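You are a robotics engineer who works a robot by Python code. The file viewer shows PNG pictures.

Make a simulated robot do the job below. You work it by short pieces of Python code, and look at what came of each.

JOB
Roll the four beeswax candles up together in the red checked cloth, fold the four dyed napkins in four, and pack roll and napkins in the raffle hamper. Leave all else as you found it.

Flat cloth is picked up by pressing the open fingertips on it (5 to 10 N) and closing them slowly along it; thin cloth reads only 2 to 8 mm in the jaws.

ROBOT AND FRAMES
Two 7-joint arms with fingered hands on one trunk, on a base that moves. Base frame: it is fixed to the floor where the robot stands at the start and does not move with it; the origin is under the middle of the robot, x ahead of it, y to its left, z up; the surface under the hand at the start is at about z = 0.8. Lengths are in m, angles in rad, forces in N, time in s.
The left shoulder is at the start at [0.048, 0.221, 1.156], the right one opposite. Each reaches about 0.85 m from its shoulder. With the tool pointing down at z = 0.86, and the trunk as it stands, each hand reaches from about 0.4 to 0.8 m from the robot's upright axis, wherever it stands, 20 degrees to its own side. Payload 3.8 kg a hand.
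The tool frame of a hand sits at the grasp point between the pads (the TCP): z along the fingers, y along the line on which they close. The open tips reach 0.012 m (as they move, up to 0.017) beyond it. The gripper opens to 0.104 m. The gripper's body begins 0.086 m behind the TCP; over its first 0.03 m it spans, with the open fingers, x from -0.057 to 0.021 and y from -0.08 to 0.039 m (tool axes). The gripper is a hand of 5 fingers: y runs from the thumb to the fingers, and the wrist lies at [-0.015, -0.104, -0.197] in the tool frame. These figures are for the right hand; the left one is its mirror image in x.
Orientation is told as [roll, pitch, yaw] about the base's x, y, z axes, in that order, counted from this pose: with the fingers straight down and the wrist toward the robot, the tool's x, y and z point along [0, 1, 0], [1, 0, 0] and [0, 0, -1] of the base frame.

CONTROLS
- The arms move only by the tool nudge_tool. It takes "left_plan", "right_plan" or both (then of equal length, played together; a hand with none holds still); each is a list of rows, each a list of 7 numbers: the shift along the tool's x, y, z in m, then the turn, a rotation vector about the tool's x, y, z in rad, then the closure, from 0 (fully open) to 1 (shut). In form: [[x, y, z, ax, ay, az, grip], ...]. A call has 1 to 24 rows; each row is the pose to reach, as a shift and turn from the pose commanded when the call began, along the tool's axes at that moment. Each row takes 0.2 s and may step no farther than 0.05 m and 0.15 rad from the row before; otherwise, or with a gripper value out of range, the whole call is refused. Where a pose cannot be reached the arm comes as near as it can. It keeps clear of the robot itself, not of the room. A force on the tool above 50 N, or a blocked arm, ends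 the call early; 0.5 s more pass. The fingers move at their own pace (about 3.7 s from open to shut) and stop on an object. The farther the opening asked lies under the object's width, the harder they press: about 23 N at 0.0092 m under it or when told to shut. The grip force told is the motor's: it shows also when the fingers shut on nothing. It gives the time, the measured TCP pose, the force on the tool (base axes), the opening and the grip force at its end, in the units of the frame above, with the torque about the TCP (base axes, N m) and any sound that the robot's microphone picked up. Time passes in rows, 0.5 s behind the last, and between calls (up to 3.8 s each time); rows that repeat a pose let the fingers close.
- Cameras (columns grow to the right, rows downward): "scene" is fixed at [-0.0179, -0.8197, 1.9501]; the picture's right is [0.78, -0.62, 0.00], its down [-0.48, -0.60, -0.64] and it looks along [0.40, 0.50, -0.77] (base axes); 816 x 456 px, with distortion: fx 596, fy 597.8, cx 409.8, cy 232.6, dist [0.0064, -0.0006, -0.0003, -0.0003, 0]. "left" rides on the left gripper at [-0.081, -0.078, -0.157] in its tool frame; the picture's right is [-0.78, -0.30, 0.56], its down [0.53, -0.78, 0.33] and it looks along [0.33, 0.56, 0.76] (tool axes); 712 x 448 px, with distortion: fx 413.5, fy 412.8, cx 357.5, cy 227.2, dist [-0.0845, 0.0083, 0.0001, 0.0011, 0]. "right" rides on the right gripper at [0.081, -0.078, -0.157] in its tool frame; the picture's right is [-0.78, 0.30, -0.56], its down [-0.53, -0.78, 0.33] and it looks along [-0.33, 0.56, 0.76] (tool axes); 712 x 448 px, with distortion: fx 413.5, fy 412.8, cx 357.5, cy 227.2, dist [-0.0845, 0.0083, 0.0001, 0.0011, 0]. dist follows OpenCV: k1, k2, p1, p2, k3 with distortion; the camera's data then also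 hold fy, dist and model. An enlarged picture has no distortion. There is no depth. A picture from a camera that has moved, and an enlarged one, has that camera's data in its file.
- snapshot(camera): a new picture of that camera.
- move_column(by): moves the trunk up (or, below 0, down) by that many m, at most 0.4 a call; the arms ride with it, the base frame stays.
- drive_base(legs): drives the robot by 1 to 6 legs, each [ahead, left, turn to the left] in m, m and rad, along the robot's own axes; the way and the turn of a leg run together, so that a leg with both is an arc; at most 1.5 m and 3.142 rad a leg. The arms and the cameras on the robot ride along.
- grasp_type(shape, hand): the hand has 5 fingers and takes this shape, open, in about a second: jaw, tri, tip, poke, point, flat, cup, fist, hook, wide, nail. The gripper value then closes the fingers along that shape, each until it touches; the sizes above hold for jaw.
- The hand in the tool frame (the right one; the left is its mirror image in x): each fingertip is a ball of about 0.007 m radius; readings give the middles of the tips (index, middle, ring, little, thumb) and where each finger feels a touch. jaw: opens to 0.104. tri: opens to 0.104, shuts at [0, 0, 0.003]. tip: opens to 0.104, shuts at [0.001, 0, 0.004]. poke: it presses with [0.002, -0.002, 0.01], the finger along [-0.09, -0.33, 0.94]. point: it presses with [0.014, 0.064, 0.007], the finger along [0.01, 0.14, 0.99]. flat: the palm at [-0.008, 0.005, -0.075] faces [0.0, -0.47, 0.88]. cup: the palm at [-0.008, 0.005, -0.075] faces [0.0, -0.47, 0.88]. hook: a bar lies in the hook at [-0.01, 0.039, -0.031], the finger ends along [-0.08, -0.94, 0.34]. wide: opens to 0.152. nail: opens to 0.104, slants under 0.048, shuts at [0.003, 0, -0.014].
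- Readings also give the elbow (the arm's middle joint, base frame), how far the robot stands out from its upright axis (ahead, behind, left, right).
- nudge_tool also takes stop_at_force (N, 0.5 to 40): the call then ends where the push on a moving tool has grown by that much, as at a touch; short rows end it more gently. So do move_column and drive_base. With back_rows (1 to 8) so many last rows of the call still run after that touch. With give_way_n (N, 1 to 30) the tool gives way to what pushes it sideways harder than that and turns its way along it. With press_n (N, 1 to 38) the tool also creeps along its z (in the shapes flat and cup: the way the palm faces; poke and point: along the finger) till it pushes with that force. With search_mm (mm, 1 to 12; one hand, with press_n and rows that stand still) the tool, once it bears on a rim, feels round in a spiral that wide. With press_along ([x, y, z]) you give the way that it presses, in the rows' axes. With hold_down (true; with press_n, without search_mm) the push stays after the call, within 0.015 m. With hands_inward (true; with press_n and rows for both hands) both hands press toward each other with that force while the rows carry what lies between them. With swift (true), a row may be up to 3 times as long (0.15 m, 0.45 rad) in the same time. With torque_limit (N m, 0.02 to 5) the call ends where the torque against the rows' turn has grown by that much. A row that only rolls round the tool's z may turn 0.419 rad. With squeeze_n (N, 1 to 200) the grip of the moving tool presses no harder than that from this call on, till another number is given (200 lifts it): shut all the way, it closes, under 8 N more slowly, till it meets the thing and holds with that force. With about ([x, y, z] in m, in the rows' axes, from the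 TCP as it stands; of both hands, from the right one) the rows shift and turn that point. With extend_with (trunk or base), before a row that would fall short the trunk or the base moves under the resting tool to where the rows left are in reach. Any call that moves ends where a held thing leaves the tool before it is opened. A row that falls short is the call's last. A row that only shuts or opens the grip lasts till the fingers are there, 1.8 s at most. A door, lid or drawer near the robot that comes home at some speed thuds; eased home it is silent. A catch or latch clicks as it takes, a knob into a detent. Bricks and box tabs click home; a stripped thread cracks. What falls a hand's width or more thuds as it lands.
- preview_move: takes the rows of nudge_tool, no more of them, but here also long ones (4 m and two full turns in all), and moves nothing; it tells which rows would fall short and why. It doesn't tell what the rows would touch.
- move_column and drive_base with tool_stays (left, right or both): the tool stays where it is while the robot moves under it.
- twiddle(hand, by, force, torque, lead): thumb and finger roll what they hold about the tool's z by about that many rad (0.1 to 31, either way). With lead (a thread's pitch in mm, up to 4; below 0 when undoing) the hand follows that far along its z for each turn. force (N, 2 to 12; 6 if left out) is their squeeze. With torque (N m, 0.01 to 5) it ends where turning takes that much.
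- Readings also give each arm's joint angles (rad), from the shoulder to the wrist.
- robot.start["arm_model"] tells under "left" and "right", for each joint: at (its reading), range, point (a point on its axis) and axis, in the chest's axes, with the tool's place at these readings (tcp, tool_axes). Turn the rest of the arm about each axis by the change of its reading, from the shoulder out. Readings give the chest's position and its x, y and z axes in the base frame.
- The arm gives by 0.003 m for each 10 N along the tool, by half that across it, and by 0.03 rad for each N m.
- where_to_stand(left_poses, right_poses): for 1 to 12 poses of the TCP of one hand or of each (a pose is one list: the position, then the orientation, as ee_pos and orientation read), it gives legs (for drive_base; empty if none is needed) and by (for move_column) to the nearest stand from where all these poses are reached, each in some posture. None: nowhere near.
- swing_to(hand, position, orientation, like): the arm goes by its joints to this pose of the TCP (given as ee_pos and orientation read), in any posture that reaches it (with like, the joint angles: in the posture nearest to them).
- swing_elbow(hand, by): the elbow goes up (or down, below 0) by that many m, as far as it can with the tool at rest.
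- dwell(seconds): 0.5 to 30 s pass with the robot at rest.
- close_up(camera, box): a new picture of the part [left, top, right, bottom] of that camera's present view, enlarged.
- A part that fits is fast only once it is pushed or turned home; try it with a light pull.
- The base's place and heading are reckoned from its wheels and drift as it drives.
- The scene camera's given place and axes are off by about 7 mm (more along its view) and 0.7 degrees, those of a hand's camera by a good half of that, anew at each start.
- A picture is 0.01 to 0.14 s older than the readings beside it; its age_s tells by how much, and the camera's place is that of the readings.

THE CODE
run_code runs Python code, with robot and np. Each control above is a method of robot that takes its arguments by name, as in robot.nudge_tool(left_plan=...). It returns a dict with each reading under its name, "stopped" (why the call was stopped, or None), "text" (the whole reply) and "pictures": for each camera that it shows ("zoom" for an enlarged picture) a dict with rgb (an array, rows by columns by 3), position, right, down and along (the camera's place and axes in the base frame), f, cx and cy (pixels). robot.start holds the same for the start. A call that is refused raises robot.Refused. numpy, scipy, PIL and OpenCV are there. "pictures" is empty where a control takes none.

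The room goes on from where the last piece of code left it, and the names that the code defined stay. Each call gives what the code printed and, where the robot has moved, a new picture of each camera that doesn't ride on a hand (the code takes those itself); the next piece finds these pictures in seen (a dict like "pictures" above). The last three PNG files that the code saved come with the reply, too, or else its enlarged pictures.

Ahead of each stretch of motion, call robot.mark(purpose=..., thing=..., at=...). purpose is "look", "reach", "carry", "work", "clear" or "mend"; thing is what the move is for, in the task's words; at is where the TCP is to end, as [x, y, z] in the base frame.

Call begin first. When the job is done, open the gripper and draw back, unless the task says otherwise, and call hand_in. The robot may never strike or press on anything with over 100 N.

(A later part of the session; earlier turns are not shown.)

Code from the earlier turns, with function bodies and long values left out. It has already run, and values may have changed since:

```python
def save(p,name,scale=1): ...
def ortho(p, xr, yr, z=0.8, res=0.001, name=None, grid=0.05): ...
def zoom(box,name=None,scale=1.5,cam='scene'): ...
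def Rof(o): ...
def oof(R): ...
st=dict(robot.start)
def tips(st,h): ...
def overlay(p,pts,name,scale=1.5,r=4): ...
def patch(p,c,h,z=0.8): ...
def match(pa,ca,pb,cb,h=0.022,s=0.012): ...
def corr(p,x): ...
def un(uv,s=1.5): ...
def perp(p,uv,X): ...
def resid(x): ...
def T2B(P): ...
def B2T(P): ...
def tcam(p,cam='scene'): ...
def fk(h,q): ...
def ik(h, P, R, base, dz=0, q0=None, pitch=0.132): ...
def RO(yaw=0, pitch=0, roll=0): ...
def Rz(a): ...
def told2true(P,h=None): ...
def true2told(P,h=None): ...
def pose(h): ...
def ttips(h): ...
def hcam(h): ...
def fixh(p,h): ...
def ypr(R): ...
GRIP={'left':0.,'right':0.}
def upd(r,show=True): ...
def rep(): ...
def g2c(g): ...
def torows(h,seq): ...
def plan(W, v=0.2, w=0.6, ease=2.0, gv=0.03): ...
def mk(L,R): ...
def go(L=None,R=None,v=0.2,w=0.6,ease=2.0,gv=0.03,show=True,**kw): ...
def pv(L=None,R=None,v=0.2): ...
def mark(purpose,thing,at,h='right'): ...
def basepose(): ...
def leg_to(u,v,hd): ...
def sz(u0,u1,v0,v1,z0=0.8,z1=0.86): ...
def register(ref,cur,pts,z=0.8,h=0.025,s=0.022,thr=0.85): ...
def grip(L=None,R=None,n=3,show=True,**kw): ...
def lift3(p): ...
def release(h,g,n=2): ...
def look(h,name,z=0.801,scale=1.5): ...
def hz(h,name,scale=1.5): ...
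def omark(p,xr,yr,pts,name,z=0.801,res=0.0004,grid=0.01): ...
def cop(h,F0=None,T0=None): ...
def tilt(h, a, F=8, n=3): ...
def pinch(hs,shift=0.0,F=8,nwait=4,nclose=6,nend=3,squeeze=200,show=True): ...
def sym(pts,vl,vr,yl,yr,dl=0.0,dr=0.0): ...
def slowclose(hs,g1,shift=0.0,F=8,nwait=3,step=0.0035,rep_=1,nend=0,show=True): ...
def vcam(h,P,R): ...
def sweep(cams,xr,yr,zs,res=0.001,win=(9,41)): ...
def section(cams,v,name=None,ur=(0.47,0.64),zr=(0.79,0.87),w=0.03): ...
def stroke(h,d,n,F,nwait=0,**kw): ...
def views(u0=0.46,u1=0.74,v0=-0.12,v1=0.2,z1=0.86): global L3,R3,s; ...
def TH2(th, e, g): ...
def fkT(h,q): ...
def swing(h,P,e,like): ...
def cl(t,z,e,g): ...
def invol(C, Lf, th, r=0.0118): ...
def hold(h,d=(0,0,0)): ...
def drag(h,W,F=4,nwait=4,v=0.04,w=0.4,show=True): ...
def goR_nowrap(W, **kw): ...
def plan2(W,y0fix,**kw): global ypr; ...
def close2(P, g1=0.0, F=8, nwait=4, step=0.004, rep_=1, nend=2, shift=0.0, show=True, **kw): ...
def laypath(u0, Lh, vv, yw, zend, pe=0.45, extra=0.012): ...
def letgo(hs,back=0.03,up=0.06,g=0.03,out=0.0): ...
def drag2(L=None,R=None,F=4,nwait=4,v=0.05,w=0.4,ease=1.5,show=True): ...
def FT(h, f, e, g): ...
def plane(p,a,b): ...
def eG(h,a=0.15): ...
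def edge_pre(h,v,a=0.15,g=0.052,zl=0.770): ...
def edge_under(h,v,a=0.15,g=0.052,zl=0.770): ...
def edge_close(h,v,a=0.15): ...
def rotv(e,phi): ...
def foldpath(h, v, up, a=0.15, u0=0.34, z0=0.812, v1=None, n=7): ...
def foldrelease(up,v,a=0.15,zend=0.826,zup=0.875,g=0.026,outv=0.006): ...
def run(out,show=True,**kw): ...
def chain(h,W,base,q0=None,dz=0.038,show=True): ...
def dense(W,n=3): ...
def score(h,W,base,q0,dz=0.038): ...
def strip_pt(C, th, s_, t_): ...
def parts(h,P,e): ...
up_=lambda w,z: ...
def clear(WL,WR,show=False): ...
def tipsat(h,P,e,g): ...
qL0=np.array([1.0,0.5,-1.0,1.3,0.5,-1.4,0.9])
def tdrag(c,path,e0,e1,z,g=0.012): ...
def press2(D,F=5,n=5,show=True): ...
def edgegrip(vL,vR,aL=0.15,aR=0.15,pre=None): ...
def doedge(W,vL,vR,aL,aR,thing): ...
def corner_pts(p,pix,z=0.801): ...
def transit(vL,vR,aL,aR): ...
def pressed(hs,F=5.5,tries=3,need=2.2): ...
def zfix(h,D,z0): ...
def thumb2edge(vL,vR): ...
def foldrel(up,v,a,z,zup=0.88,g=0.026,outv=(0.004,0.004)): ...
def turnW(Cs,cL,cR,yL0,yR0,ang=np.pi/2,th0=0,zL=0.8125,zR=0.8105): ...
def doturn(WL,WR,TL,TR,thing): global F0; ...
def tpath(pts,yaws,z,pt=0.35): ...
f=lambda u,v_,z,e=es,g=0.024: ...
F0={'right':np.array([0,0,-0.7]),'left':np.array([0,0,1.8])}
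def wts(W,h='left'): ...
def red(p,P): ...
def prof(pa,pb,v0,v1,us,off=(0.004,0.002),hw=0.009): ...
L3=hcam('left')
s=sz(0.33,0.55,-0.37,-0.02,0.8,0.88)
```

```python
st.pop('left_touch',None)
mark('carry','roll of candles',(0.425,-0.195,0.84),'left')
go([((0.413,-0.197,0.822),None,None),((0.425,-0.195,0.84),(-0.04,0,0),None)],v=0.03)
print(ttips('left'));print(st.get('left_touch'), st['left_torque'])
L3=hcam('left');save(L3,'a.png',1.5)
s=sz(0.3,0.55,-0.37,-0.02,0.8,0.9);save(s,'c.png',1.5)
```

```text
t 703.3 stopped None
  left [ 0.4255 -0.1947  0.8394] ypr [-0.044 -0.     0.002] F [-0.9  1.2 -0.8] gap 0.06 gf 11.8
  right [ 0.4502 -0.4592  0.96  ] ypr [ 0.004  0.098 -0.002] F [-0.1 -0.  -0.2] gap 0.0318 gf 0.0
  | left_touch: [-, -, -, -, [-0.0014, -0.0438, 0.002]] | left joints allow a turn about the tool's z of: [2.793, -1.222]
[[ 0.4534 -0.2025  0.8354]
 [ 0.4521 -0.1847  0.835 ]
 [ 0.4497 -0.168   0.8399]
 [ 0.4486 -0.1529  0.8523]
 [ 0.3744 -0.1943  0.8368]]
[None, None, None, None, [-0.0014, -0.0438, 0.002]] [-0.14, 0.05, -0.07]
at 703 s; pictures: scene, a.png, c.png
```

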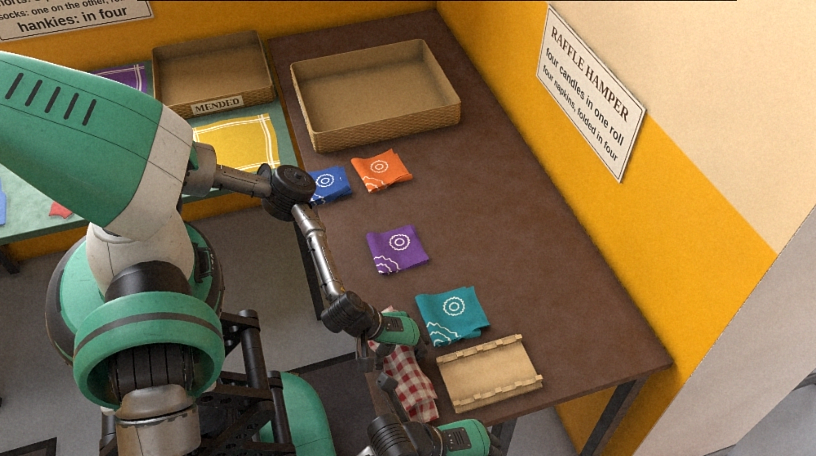

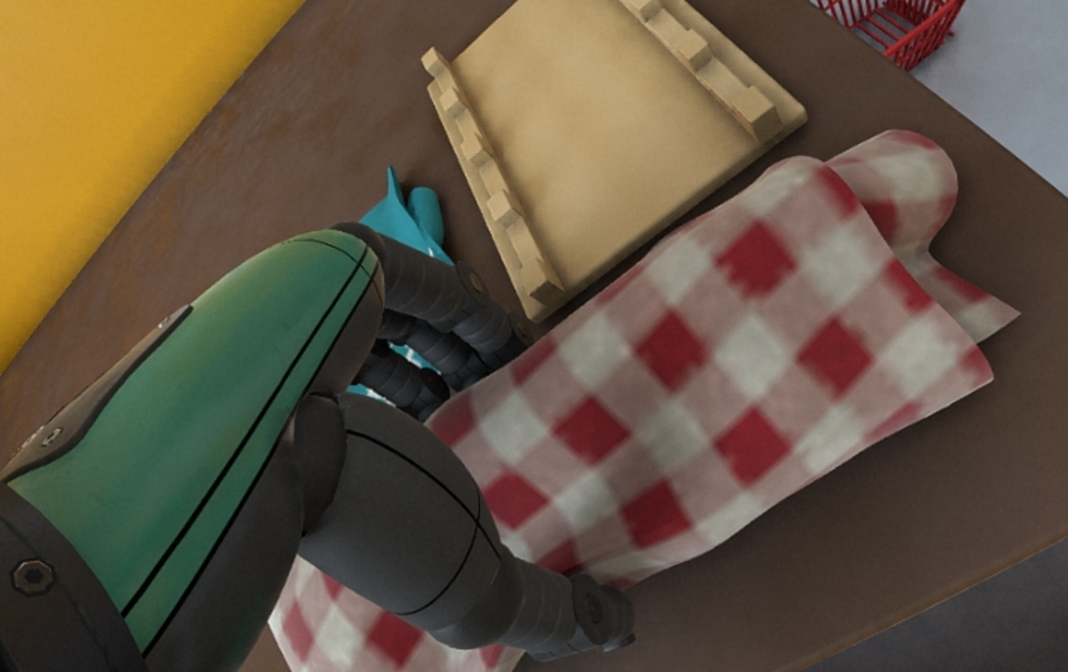

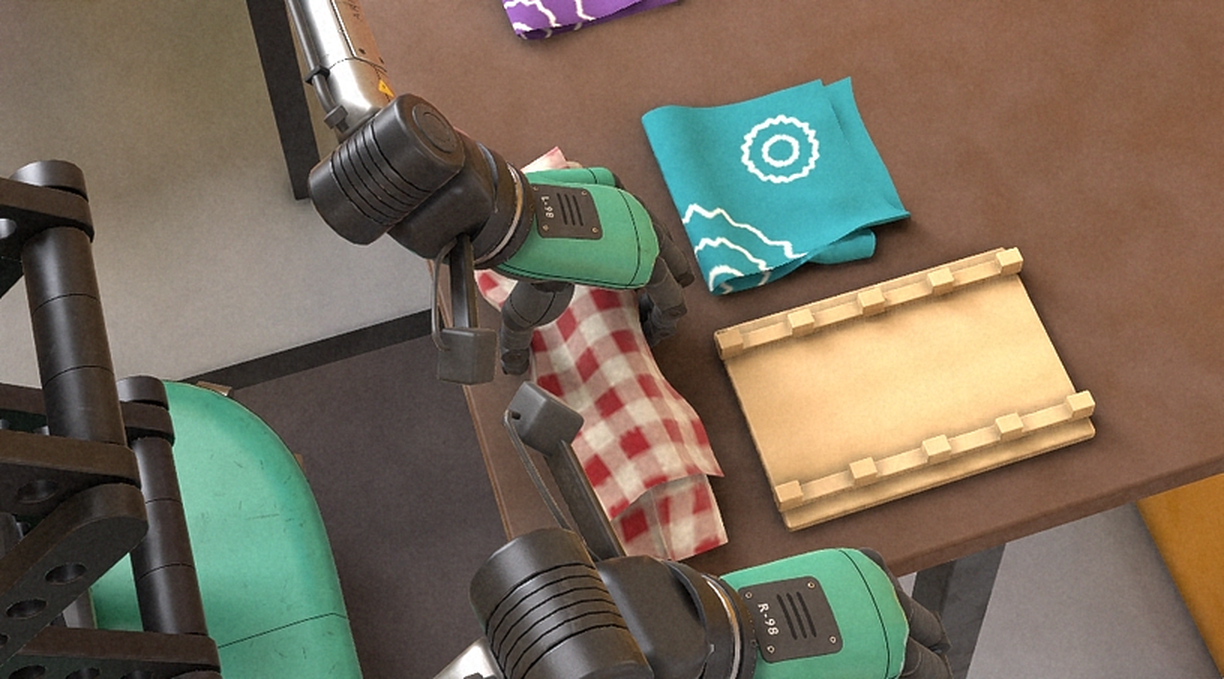

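```python
omark(L3,(0.33,0.53),(-0.38,0.0),[(0.4255,-0.1947)],'b.png',z=0.85,res=0.0003)
omark(s,(0.33,0.53),(-0.38,0.0),[(0.4255,-0.1947)],'a.png',z=0.85,res=0.0003)
qL=np.array(st['left_joint angles']);print(qL)
Wc=[((0.425,0.125,0.89),(0.05,0,0),0),((0.455,0.35,0.93),(-0.08,0,0),0),((0.468,0.6,0.935),(-0.15,0,0),0),((0.468,0.69,0.93),(-0.15,0,0),0),((0.468,0.69,0.82),(-0.15,0,0),0)]
for b in[(-0.02,0.115,0.15),(0.0,0.115,0.1),(0.0,0.115,0.0)]:
    print(b,score('left',Wc,b,qL));chain('left',Wc[-2:],b,qL0)
    for a in(0.15,0.0,-0.1):
        W=edge_pre('left',0.385,a)+edge_under('left',0.385,a)+edge_close('left',0.385,a)
        print('   edge',a,score('left',W,b,qL0))
```

```text
[ 1.073  0.086 -1.506  1.641  0.342 -1.553  1.471]
(-0.02, 0.115, 0.15) err 0.000 min|q6| 0.73 margin 0.41(j6) elbow z 1.05-1.15 qend [ 1.   1.2 -1.   1.1  1.8 -0.7 -0.6]
[0.468 0.69  0.93 ] [ 0.71  1.05 -0.27  1.26  1.32 -1.17 -0.47] err 0.000 0.000 elbow [0.06 0.6  1.08]
[0.468 0.69  0.82 ] [ 0.62  0.93 -0.3   1.09  1.31 -0.99 -0.62] err 0.000 0.000 elbow [0.07 0.58 1.05]
   edge 0.15 err 0.000 min|q6| 0.85 margin 0.23(j4) elbow z 1.09-1.14 qend [ 0.5  1.4 -1.5  2.2 -1.3 -0.9  2.3]
   edge 0.0 err 0.000 min|q6| 1.00 margin 0.20(j4) elbow z 1.07-1.12 qend [ 0.4  1.3 -1.4  2.2 -1.2 -1.   2.2]
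   edge -0.1 err 0.000 min|q6| 1.14 margin 0.19(j4) elbow z 1.07-1.11 qend [ 0.5  1.2 -1.5  2.2 -1.1 -1.2  2.1]
(0.0, 0.115, 0.1) err 0.000 min|q6| 0.62 margin 0.30(j4) elbow z 1.05-1.18 qend [ 1.   1.3 -1.2  1.2  1.9 -0.6 -0.6]
[0.468 0.69  0.93 ] [ 0.42  0.99  0.14  1.38  1.2  -1.29 -0.49] err 0.000 0.000 elbow [0.07 0.59 1.05]
[0.468 0.69  0.82 ] [ 0.36  0.86  0.09  1.23  1.17 -1.1  -0.64] err 0.000 0.000 elbow [0.07 0.57 1.02]
   edge 0.15 err 0.000 min|q6| 0.96 margin 0.19(j4) elbow z 1.11-1.16 qend [ 0.5  1.4 -1.5  2.2 -1.4 -1.   2.3]
   edge 0.0 err 0.000 min|q6| 1.12 margin 0.16(j4) elbow z 1.09-1.14 qend [ 0.5  1.4 -1.6  2.2 -1.2 -1.2  2.2]
   edge -0.1 err 0.000 min|q6| 1.24 margin 0.14(j4) elbow z 1.08-1.12 qend [ 0.4  1.3 -1.6  2.2 -1.2 -1.3  2.1]
(0.0, 0.115, 0.0) err 0.000 min|q6| 0.52 margin 0.22(j4) elbow z 1.05-1.21 qend [ 1.   1.5 -1.4  1.3  2.1 -0.5 -0.7]
[0.468 0.69  0.93 ] [ 0.27  0.85  0.51  1.45  1.04 -1.44 -0.56] err 0.000 0.000 elbow [0.1  0.56 1.02]
[0.468 0.69  0.82 ] [ 0.22  0.73  0.46  1.3   1.01 -1.23 -0.72] err 0.000 0.000 elbow [0.09 0.54 0.99]
   edge 0.15 err 0.000 min|q6| 1.09 margin 0.16(j4) elbow z 1.12-1.17 qend [ 0.4  1.5 -1.6  2.2 -1.4 -1.1  2.4]
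   edge 0.0 err 0.000 min|q6| 1.24 margin 0.13(j4) elbow z 1.11-1.15 qend [ 0.4  1.4 -1.6  2.3 -1.2 -1.3  2.3]
   edge -0.1 err 0.000 min|q6| 1.35 margin 0.12(j4) elbow z 1.10-1.14 qend [ 0.4  1.4 -1.6  2.3 -1.2 -1.4  2.2]
at 703 s; pictures: b.png, a.png
```

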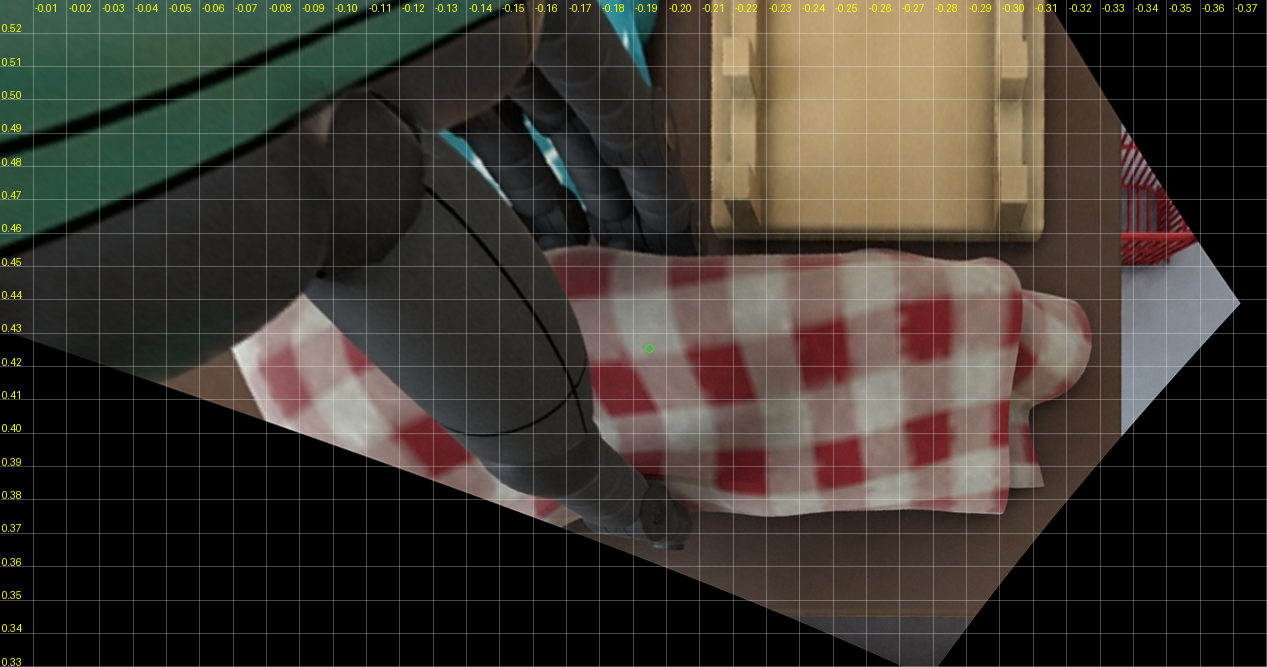

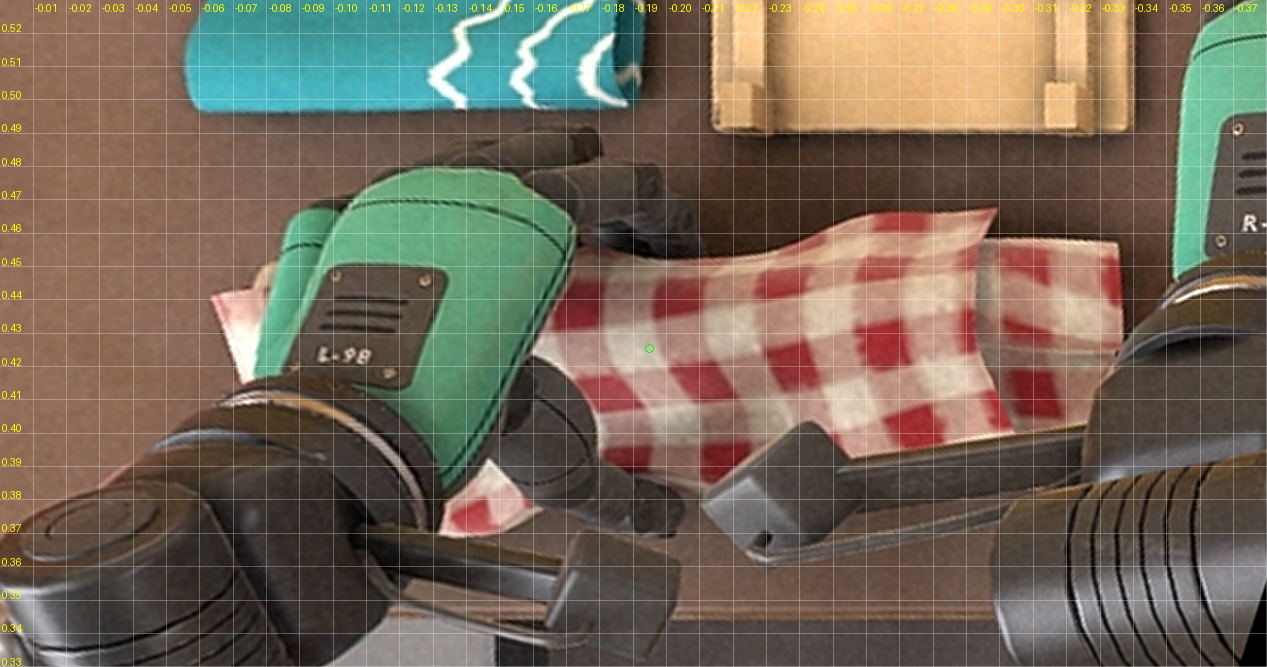

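```python
st.pop('left_touch',None)
mark('carry','roll of candles',(0.468,0.695,0.93),'left')
go([((0.43,-0.185,0.87),None,None),((0.44,-0.12,0.89),(-0.08,0,0),None)],v=0.1,show=False)
print(st['left_finger_gap'],st.get('left_touch'))
if not st['stopped'] and st['left_finger_gap']>0.05:
    upd(robot.drive_base(legs=[leg_to(-0.01,0.113,0.12)]));print(basepose())
    if not st['stopped'] and st['left_finger_gap']>0.05:
        W=[((0.455,0.33,0.93),(-0.06,0,0),None),((0.468,0.58,0.937),(-0.13,0,0),None),((0.468,0.695,0.93),(-0.13,0,0),None)]
        pv(W)
        go(W,v=0.2,ease=3.5)
L3=hcam('left');save(L3,'a.png',1.5)
s=sz(0.36,0.7,0.5,0.88,0.8,0.98);save(s,'c.png',1.5)
omark(L3,(0.35,0.65),(0.45,0.9),[pose('left')[0]],'b.png',z=0.88,res=0.0004)
```

```text
0.06 [None, None, None, None, [-0.0013, -0.0436, 0.0018]]
t 707.4 stopped None
  left [0.4352 0.1061 0.89  ] ypr [ 0.037  0.001 -0.004] F [-0.9  0.9 -0.7] gap 0.06 gf 12.0
  right [ 0.4866 -0.2296  0.9598] ypr [ 0.124  0.098 -0.002] F [-0.2 -0.2 -0.8] gap 0.0318 gf 0.0
  | left_touch: [-, -, -, -, [-0.0012, -0.0443, 0.0024]]
[-0.0067  0.1105  0.1148]
16 rows; every row is in reach
left fingertips at the last pose, as now bent (base frame): [[0.703, 0.475, 0.926], [0.71, 0.491, 0.926], [0.716, 0.507, 0.93], [0.72, 0.521, 0.942], [0.636, 0.515, 0.927]]
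t 711.9 stopped None
  left [0.4667 0.6951 0.9303] ypr [-0.131 -0.002  0.002] F [-1.1  0.9 -0.8] gap 0.06 gf 11.9
  right [ 0.4865 -0.2292  0.9602] ypr [ 0.124  0.098 -0.004] F [ 0.3 -0.1 -0.9] gap 0.0318 gf 0.1
  | left_touch: [-, -, -, -, [-0.0004, -0.0438, 0.0018]] | left joints allow a turn about the tool's z of: [0.698, -2.618]
at 712 s; pictures: scene, a.png, c.png, b.png
```

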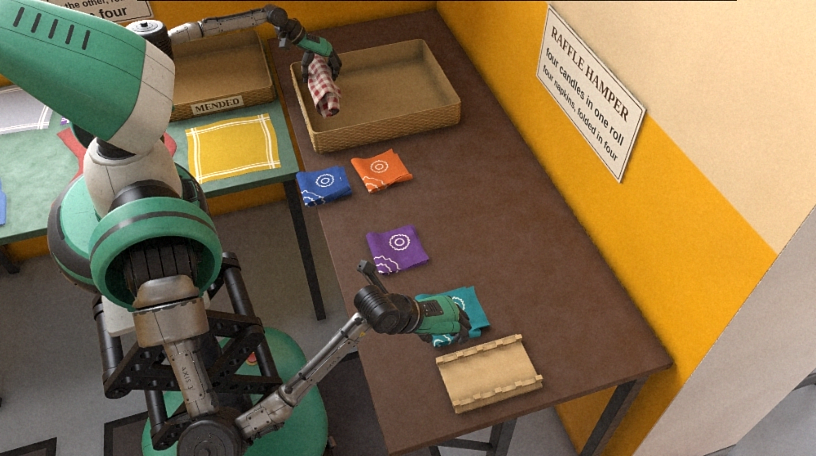

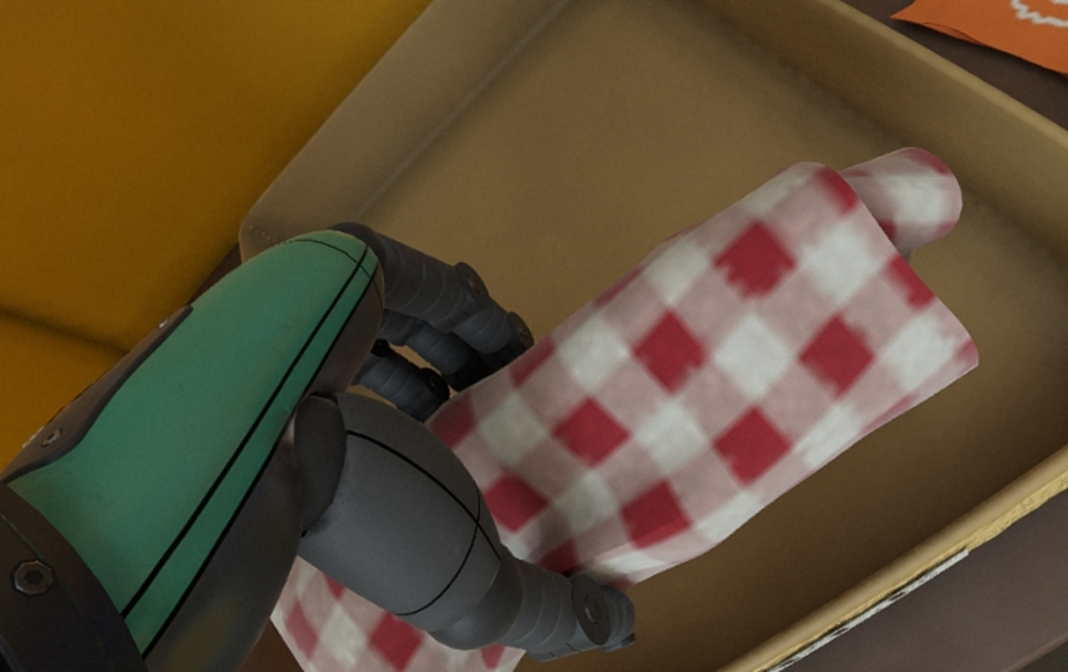

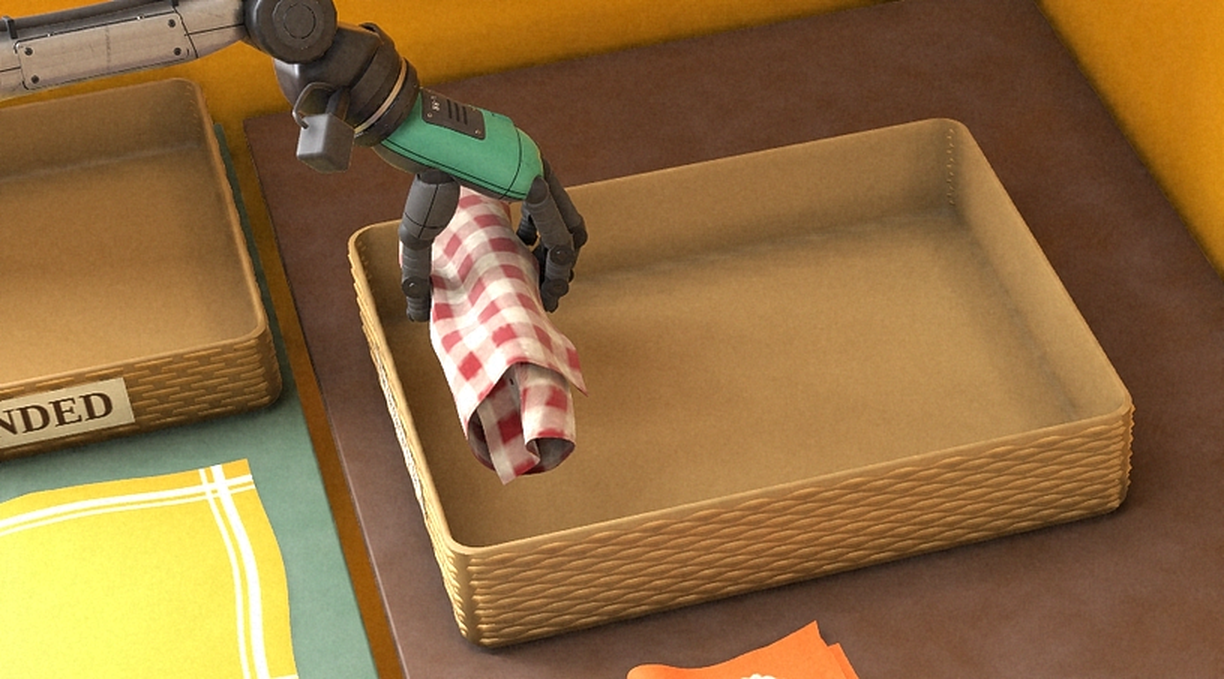

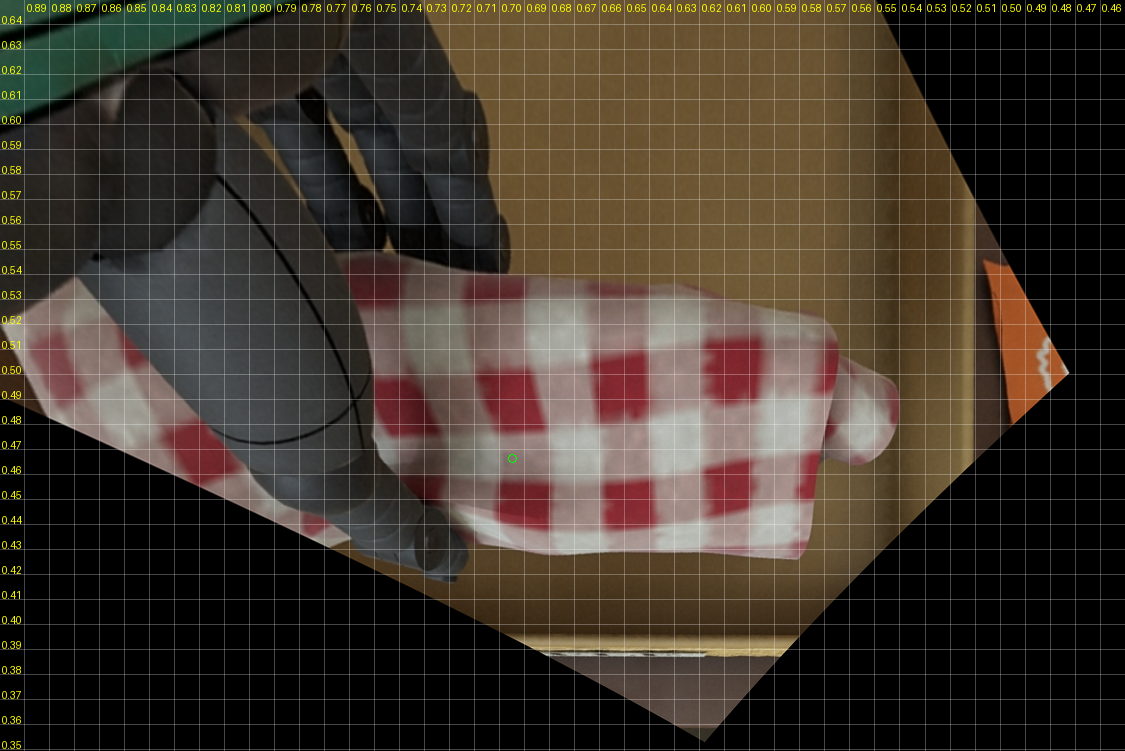

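```python
st.pop('left_touch',None)
mark('carry','roll of candles',(0.47,0.69,0.821),'left')
go([((0.470,0.691,0.89),(-0.13,0,0),None),((0.470,0.69,0.834),(-0.13,0,0),None)],v=0.09,show=False)
print(pose('left')[0],B2T(st['left_ft_force']))
if not st['stopped']:
    go([((0.470,0.69,0.817),(-0.13,0,0),None)],v=0.012,ease=0.5,stop_at_force=2.2)
print(ttips('left'),st.get('left_touch'))
L3=hcam('left');save(L3,'a.png',1.5)
s=sz(0.36,0.7,0.5,0.88,0.8,0.95);save(s,'c.png',1.5)
```

```text
[0.4711 0.6901 0.8333] [-1.0803  0.8735 -0.7   ]
t 715.7 stopped stopped in row 6 (left hand): the force on the tool changed by as much as was asked; the commanded pose now lies on the row's line, as far along as the tool got
  left [0.4704 0.6904 0.8257] ypr [-0.131 -0.003  0.002] F [-1.1  0.9  0.1] gap 0.06 gf 12.0
  right [ 0.4864 -0.2292  0.9601] ypr [ 0.124  0.098 -0.004] F [ 0.  -0.1 -0.8] gap 0.0318 gf 0.1
  | left_touch: [-, -, -, -, [-0.001, -0.0438, 0.0022]] | left joints allow a turn about the tool's z of: [0.524, -0.175] | stopped in row 6 (left hand): the force on the tool changed by as much as was asked; the commanded pose now lies on the row's line, as far along as the tool got
[[0.4962 0.6821 0.8224]
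 [0.4978 0.6981 0.8212]
 [0.4979 0.7138 0.8251]
 [0.4971 0.73   0.8385]
 [0.4195 0.6952 0.8232]] [None, None, None, None, [-0.001, -0.0438, 0.0022]]
at 716 s; pictures: scene, a.png, c.png
```

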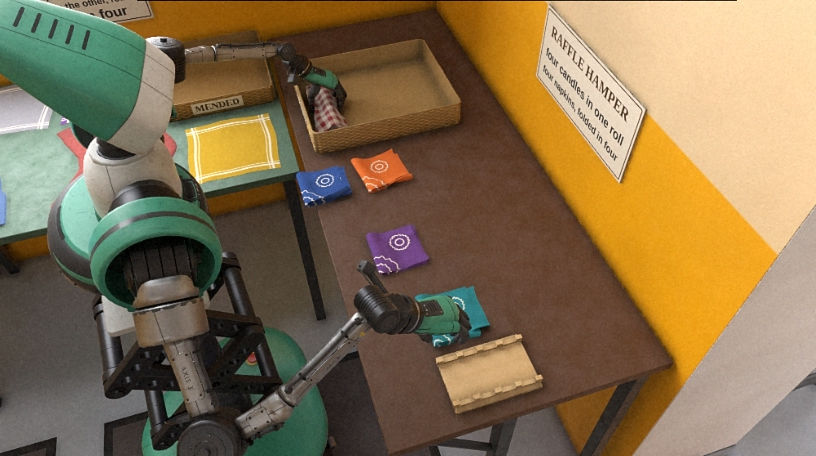

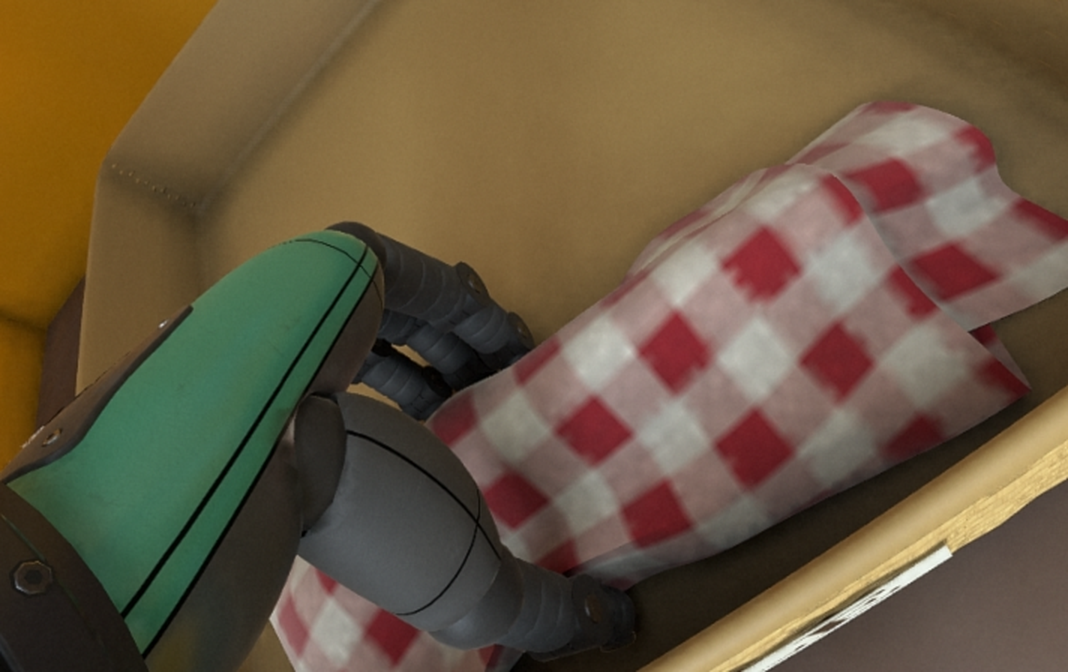

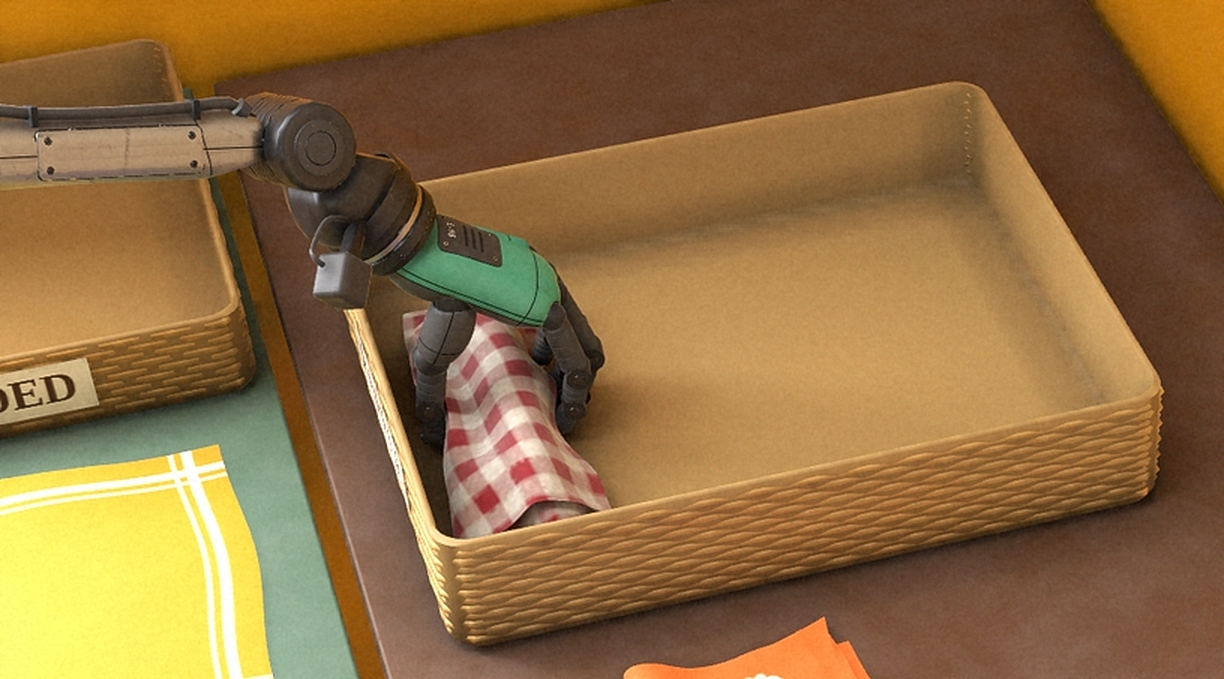

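```python
st.pop('left_touch',None)
mark('clear','roll of candles',(0.47,0.68,0.92),'left')
GRIP['left']=g2c(0.092)
R_=pose('left')[1];d=R_.T@np.array([0,0,-0.0012])
upd(robot.nudge_tool(left_plan=[[*map(float,d),0,0,0,GRIP['left']]]*2),show=True)
if st['left_finger_gap']>0.085 and not st['stopped']:
    W=[((0.470,0.69,0.86),(-0.13,0,0),0.092),((0.468,0.68,0.915),(-0.12,0.03,0),0.088),((0.42,0.56,0.935),(-0.06,0.25,0),0.07),((0.36,0.40,0.89),(0,0.55,0),0.055)]
    pv(W)
    print(ttips('left'))
L3=hcam('left');save(L3,'a.png',1.5)
s=sz(0.3,0.7,0.3,0.88,0.8,0.95);save(s,'c.png',1.5)
```

```text
t 716.5 stopped None
  left [0.4695 0.6905 0.8245] ypr [-0.131 -0.003  0.002] F [-1.   0.8  1.9] gap 0.0915 gf 0.1
  right [ 0.4864 -0.2293  0.9601] ypr [ 0.124  0.098 -0.002] F [ 0.1 -0.1 -0.8] gap 0.0318 gf 0.1
  | left joints allow a turn about the tool's z of: [0.524, -0.175]
12 rows; every row is in reach
left fingertips at the last pose, as now bent (base frame): [[0.523, 0.23, 0.915], [0.528, 0.246, 0.914], [0.532, 0.262, 0.917], [0.527, 0.281, 0.929], [0.439, 0.267, 0.86]]
[[0.5215 0.6779 0.8202]
 [0.5234 0.6944 0.8206]
 [0.5237 0.7111 0.8244]
 [0.5238 0.7266 0.8398]
 [0.4155 0.6981 0.8216]]
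at 716 s; pictures: scene, a.png, c.png
```

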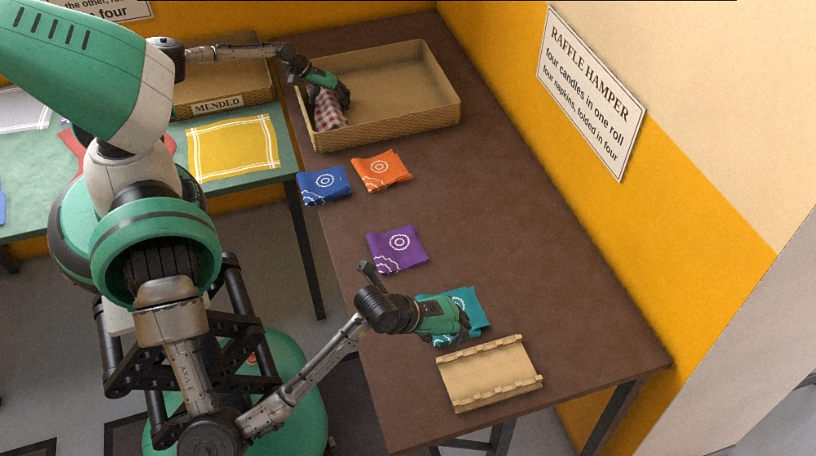

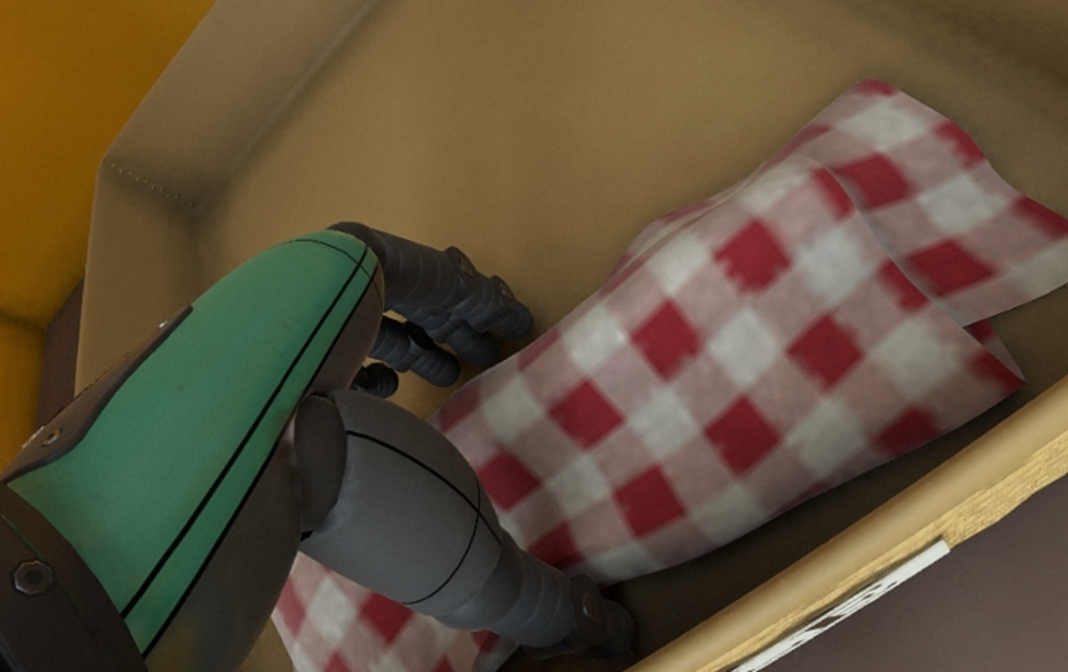

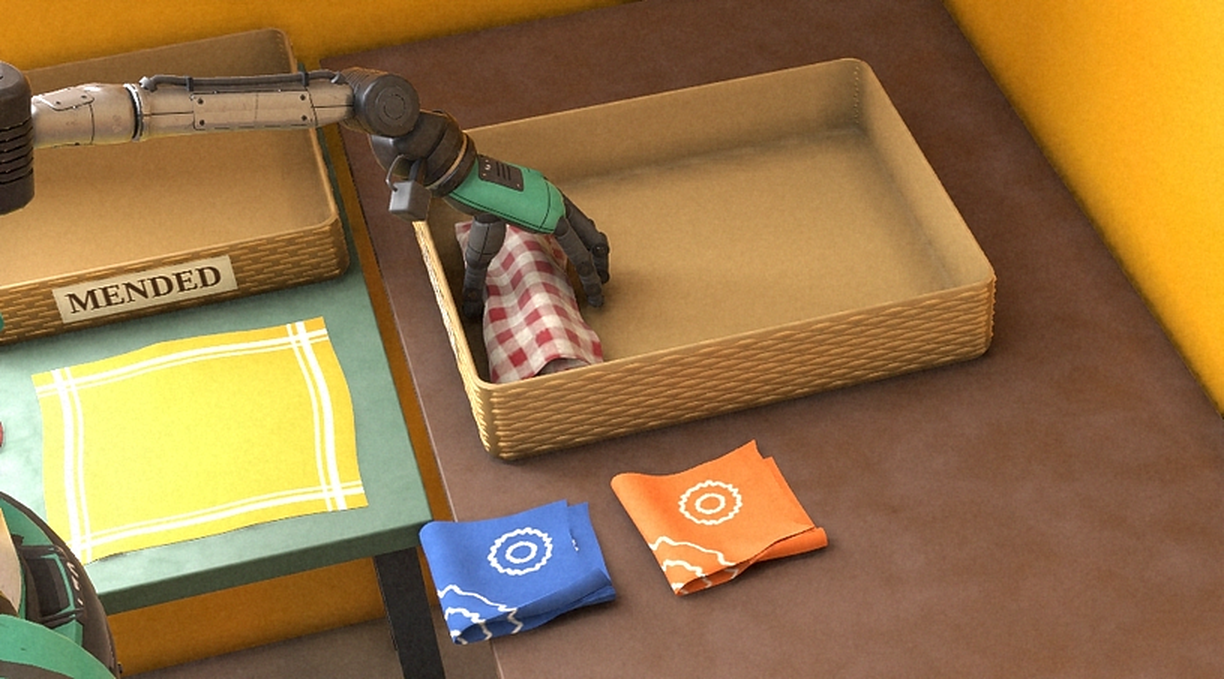

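```python
qL=np.array(st['left_joint angles']);print(qL,st['left_elbow'])
b=basepose()
W=[((0.467,0.69,0.86),(-0.13,0,0),0.092),((0.466,0.68,0.915),(-0.12,0.03,0),0.088),((0.42,0.56,0.935),(-0.06,0.25,0),0.07),((0.36,0.40,0.89),(0,0.55,0),0.055)]
E=edge_pre('left',0.383,0)+edge_under('left',0.383,0)+edge_close('left',0.383,0)
chain('left',dense(W+E[:2],3),b,qL)
pv(W+E)
sB=sz(0.3,0.66,0.3,0.48,0.8,0.83)
omark(sB,(0.28,0.68),(0.28,0.52),[(0.3345,0.383)],'a.png',z=0.812,res=0.0004)
```

```text
[ 0.93   1.203 -1.093  1.089  1.824 -0.698 -0.623] [0.284, 0.544, 1.1192]
[0.467 0.69  0.86 ] [ 0.97  1.33 -1.07  1.26  1.8  -0.73 -0.52] err 0.000 0.000 elbow [0.06 0.62 1.14]
[0.467 0.687 0.878] [ 0.99  1.37 -1.06  1.31  1.78 -0.74 -0.48] err 0.000 0.000 elbow [0.06 0.62 1.15]
[0.466 0.683 0.897] [ 1.    1.4  -1.05  1.36  1.77 -0.75 -0.44] err 0.000 0.000 elbow [0.05 0.62 1.16]
[0.466 0.68  0.915] [ 1.02  1.43 -1.04  1.4   1.76 -0.77 -0.41] err 0.000 0.000 elbow [0.04 0.63 1.16]
[0.451 0.64  0.922] [ 0.97  1.57 -1.09  1.65  1.71 -0.59 -0.22] err 0.000 0.000 elbow [0.01 0.63 1.19]
[0.435 0.6   0.928] [ 0.95  1.68 -1.13  1.87  1.52 -0.43  0.04] err 0.000 0.000 elbow [-0.01  0.63  1.21]
[0.42  0.56  0.935] [ 1.01  1.76 -1.24  2.07  1.11 -0.34  0.48] err 0.000 0.000 elbow [-0.03  0.62  1.22]
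[0.4   0.507 0.92 ] [ 1.31  1.79 -1.64  2.27  0.32 -0.37  1.18] err 0.000 0.000 elbow [-0.05  0.62  1.2 ]
[0.38  0.453 0.905] [ 1.37  1.76 -1.89  2.41 -0.29 -0.55  1.68] err 0.000 0.000 elbow [-0.05  0.62  1.19]
[0.36 0.4  0.89] [ 0.86  1.62 -1.6   2.48 -0.68 -0.86  1.95] err 0.002 0.005 elbow [-0.01  0.63  1.18]
[0.349 0.394 0.872] [ 0.8   1.57 -1.66  2.45 -0.84 -0.94  2.03] err 0.000 0.000 elbow [-0.    0.63  1.17]
[0.338 0.389 0.854] [ 0.75  1.51 -1.7   2.41 -0.98 -1.03  2.1 ] err 0.000 0.000 elbow [0.01 0.63 1.15]
[0.328 0.383 0.836] [ 0.7   1.45 -1.75  2.34 -1.1  -1.11  2.15] err 0.000 0.000 elbow [0.01 0.62 1.14]
[0.325 0.383 0.827] [ 0.68  1.42 -1.76  2.3  -1.16 -1.14  2.19] err 0.000 0.000 elbow [0.02 0.62 1.13]
[0.323 0.383 0.817] [ 0.66  1.39 -1.77  2.26 -1.2  -1.17  2.22] err 0.000 0.000 elbow [0.02 0.62 1.12]
[0.321 0.383 0.808] [ 0.64  1.35 -1.78  2.21 -1.24 -1.21  2.25] err 0.000 0.000 elbow [0.02 0.62 1.11]
24 rows; every row is in reach
left fingertips at the last pose, as now bent (base frame): [[0.491, 0.223, 0.849], [0.496, 0.239, 0.848], [0.5, 0.255, 0.85], [0.493, 0.275, 0.86], [0.419, 0.255, 0.776]]
at 716 s; pictures: scene, a.png
```

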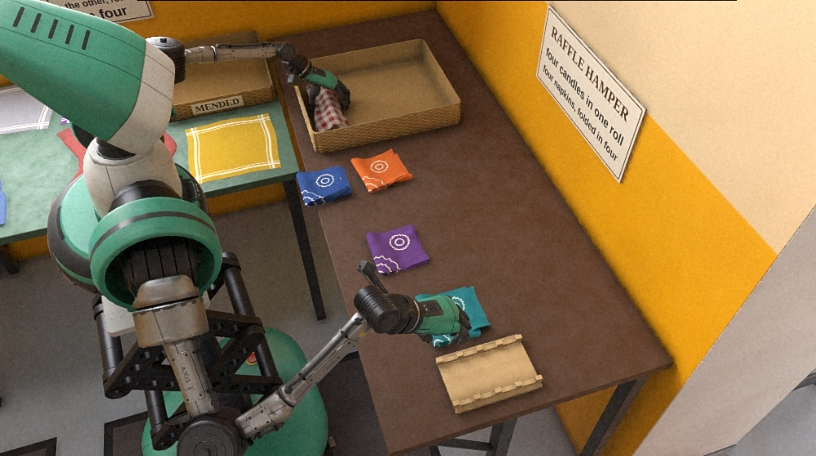

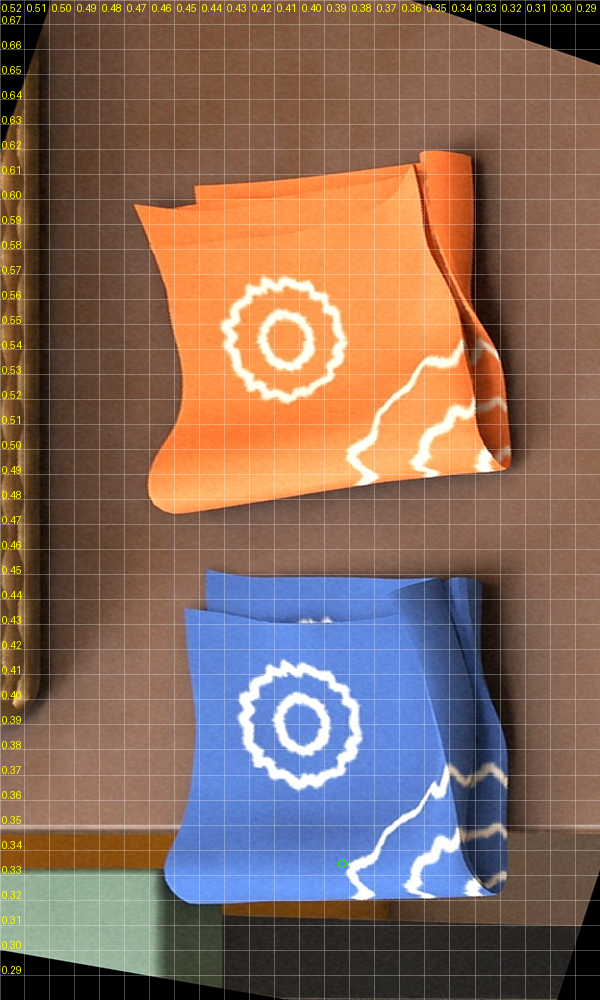

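```python
vb=0.379
W=[((0.467,0.69,0.86),(-0.13,0,0),0.092),((0.467,0.68,0.915),(-0.12,0.02,0),0.088),((0.455,0.56,0.93),(-0.06,0.15,0),0.072),((0.41,0.43,0.90),(0,0.4,0),0.058),(TH2((0.318,vb+0.003,0.845),(0,0.58,0),0.054),(0,0.58,0),0.054)]
E=edge_pre('left',vb,0)
Q=chain('left',dense(W+E,2),b,qL,show=False);print(np.round(np.array(Q)[:,3:],2))
pv(W+E)
mark('clear','roll of candles',W[1][0],'left')
out=plan(mk(W+E,None),[0.09,0.12,0.16,0.16,0.14,0.1,0.08,0.06],0.5,2.0,0.028);print(len(out['left']))
k=int(np.argmin([np.linalg.norm(o[0]-np.array(W[2][0])) for o in out['left']]));print(k)
```

```text
[[ 1.26  1.8  -0.73 -0.52]
 [ 1.33  1.77 -0.76 -0.46]
 [ 1.39  1.75 -0.79 -0.4 ]
 [ 1.68  1.58 -0.63 -0.08]
 [ 1.93  1.25 -0.56  0.33]
 [ 2.19  0.55 -0.49  1.04]
 [ 2.37 -0.09 -0.68  1.58]
 [ 2.44 -0.49 -0.81  1.84]
 [ 2.46 -0.82 -0.98  1.99]
 [ 2.41 -0.97 -1.04  2.07]
 [ 2.35 -1.1  -1.11  2.13]
 [ 2.28 -1.18 -1.15  2.18]
 [ 2.22 -1.25 -1.19  2.23]
 [ 2.19 -1.25 -1.19  2.23]
 [ 2.16 -1.25 -1.19  2.24]]
15 rows; every row is in reach
left fingertips at the last pose, as now bent (base frame): [[0.479, 0.223, 0.829], [0.484, 0.239, 0.828], [0.488, 0.255, 0.83], [0.481, 0.275, 0.84], [0.407, 0.256, 0.757]]
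22
8
at 716 s; pictures: scene
```

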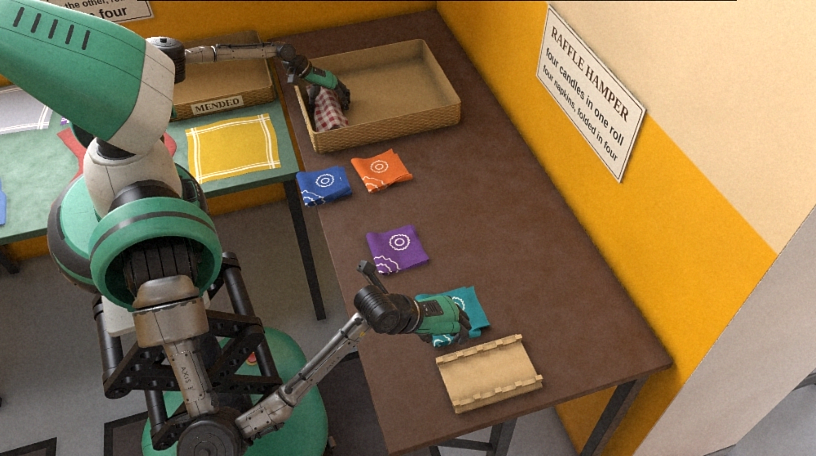

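```python
mark('reach','blue napkin',E[-1][0],'left')
run(out)
print(st['left_joint angles'],ttips('left'))
L3=hcam('left');save(L3,'a.png',1.5)
s=sz(0.25,0.6,0.3,0.88,0.78,0.9);save(s,'c.png',1.5)
omark(L3,(0.28,0.48),(0.28,0.5),[(0.3345,vb)],'b.png',z=0.80,res=0.0003)
```

```text
t 721.5 stopped None
  left [0.3276 0.3781 0.7962] ypr [ 0.007  0.751 -0.007] F [-1.   1.4  2.1] gap 0.052 gf 0.0
  right [ 0.4861 -0.2294  0.9603] ypr [ 0.124  0.098 -0.002] F [ 0.  -0.1 -0.8] gap 0.0318 gf 0.2
  | left joints allow a turn about the tool's z of: [1.396, -3.142]
[0.438, 1.281, -1.567, 2.121, -1.241, -1.14, 2.243] [[0.3551 0.3727 0.8159]
 [0.3538 0.3889 0.8157]
 [0.3537 0.4047 0.8188]
 [0.3456 0.4207 0.8287]
 [0.3037 0.3778 0.7714]]
at 722 s; pictures: scene, a.png, c.png, b.png
```

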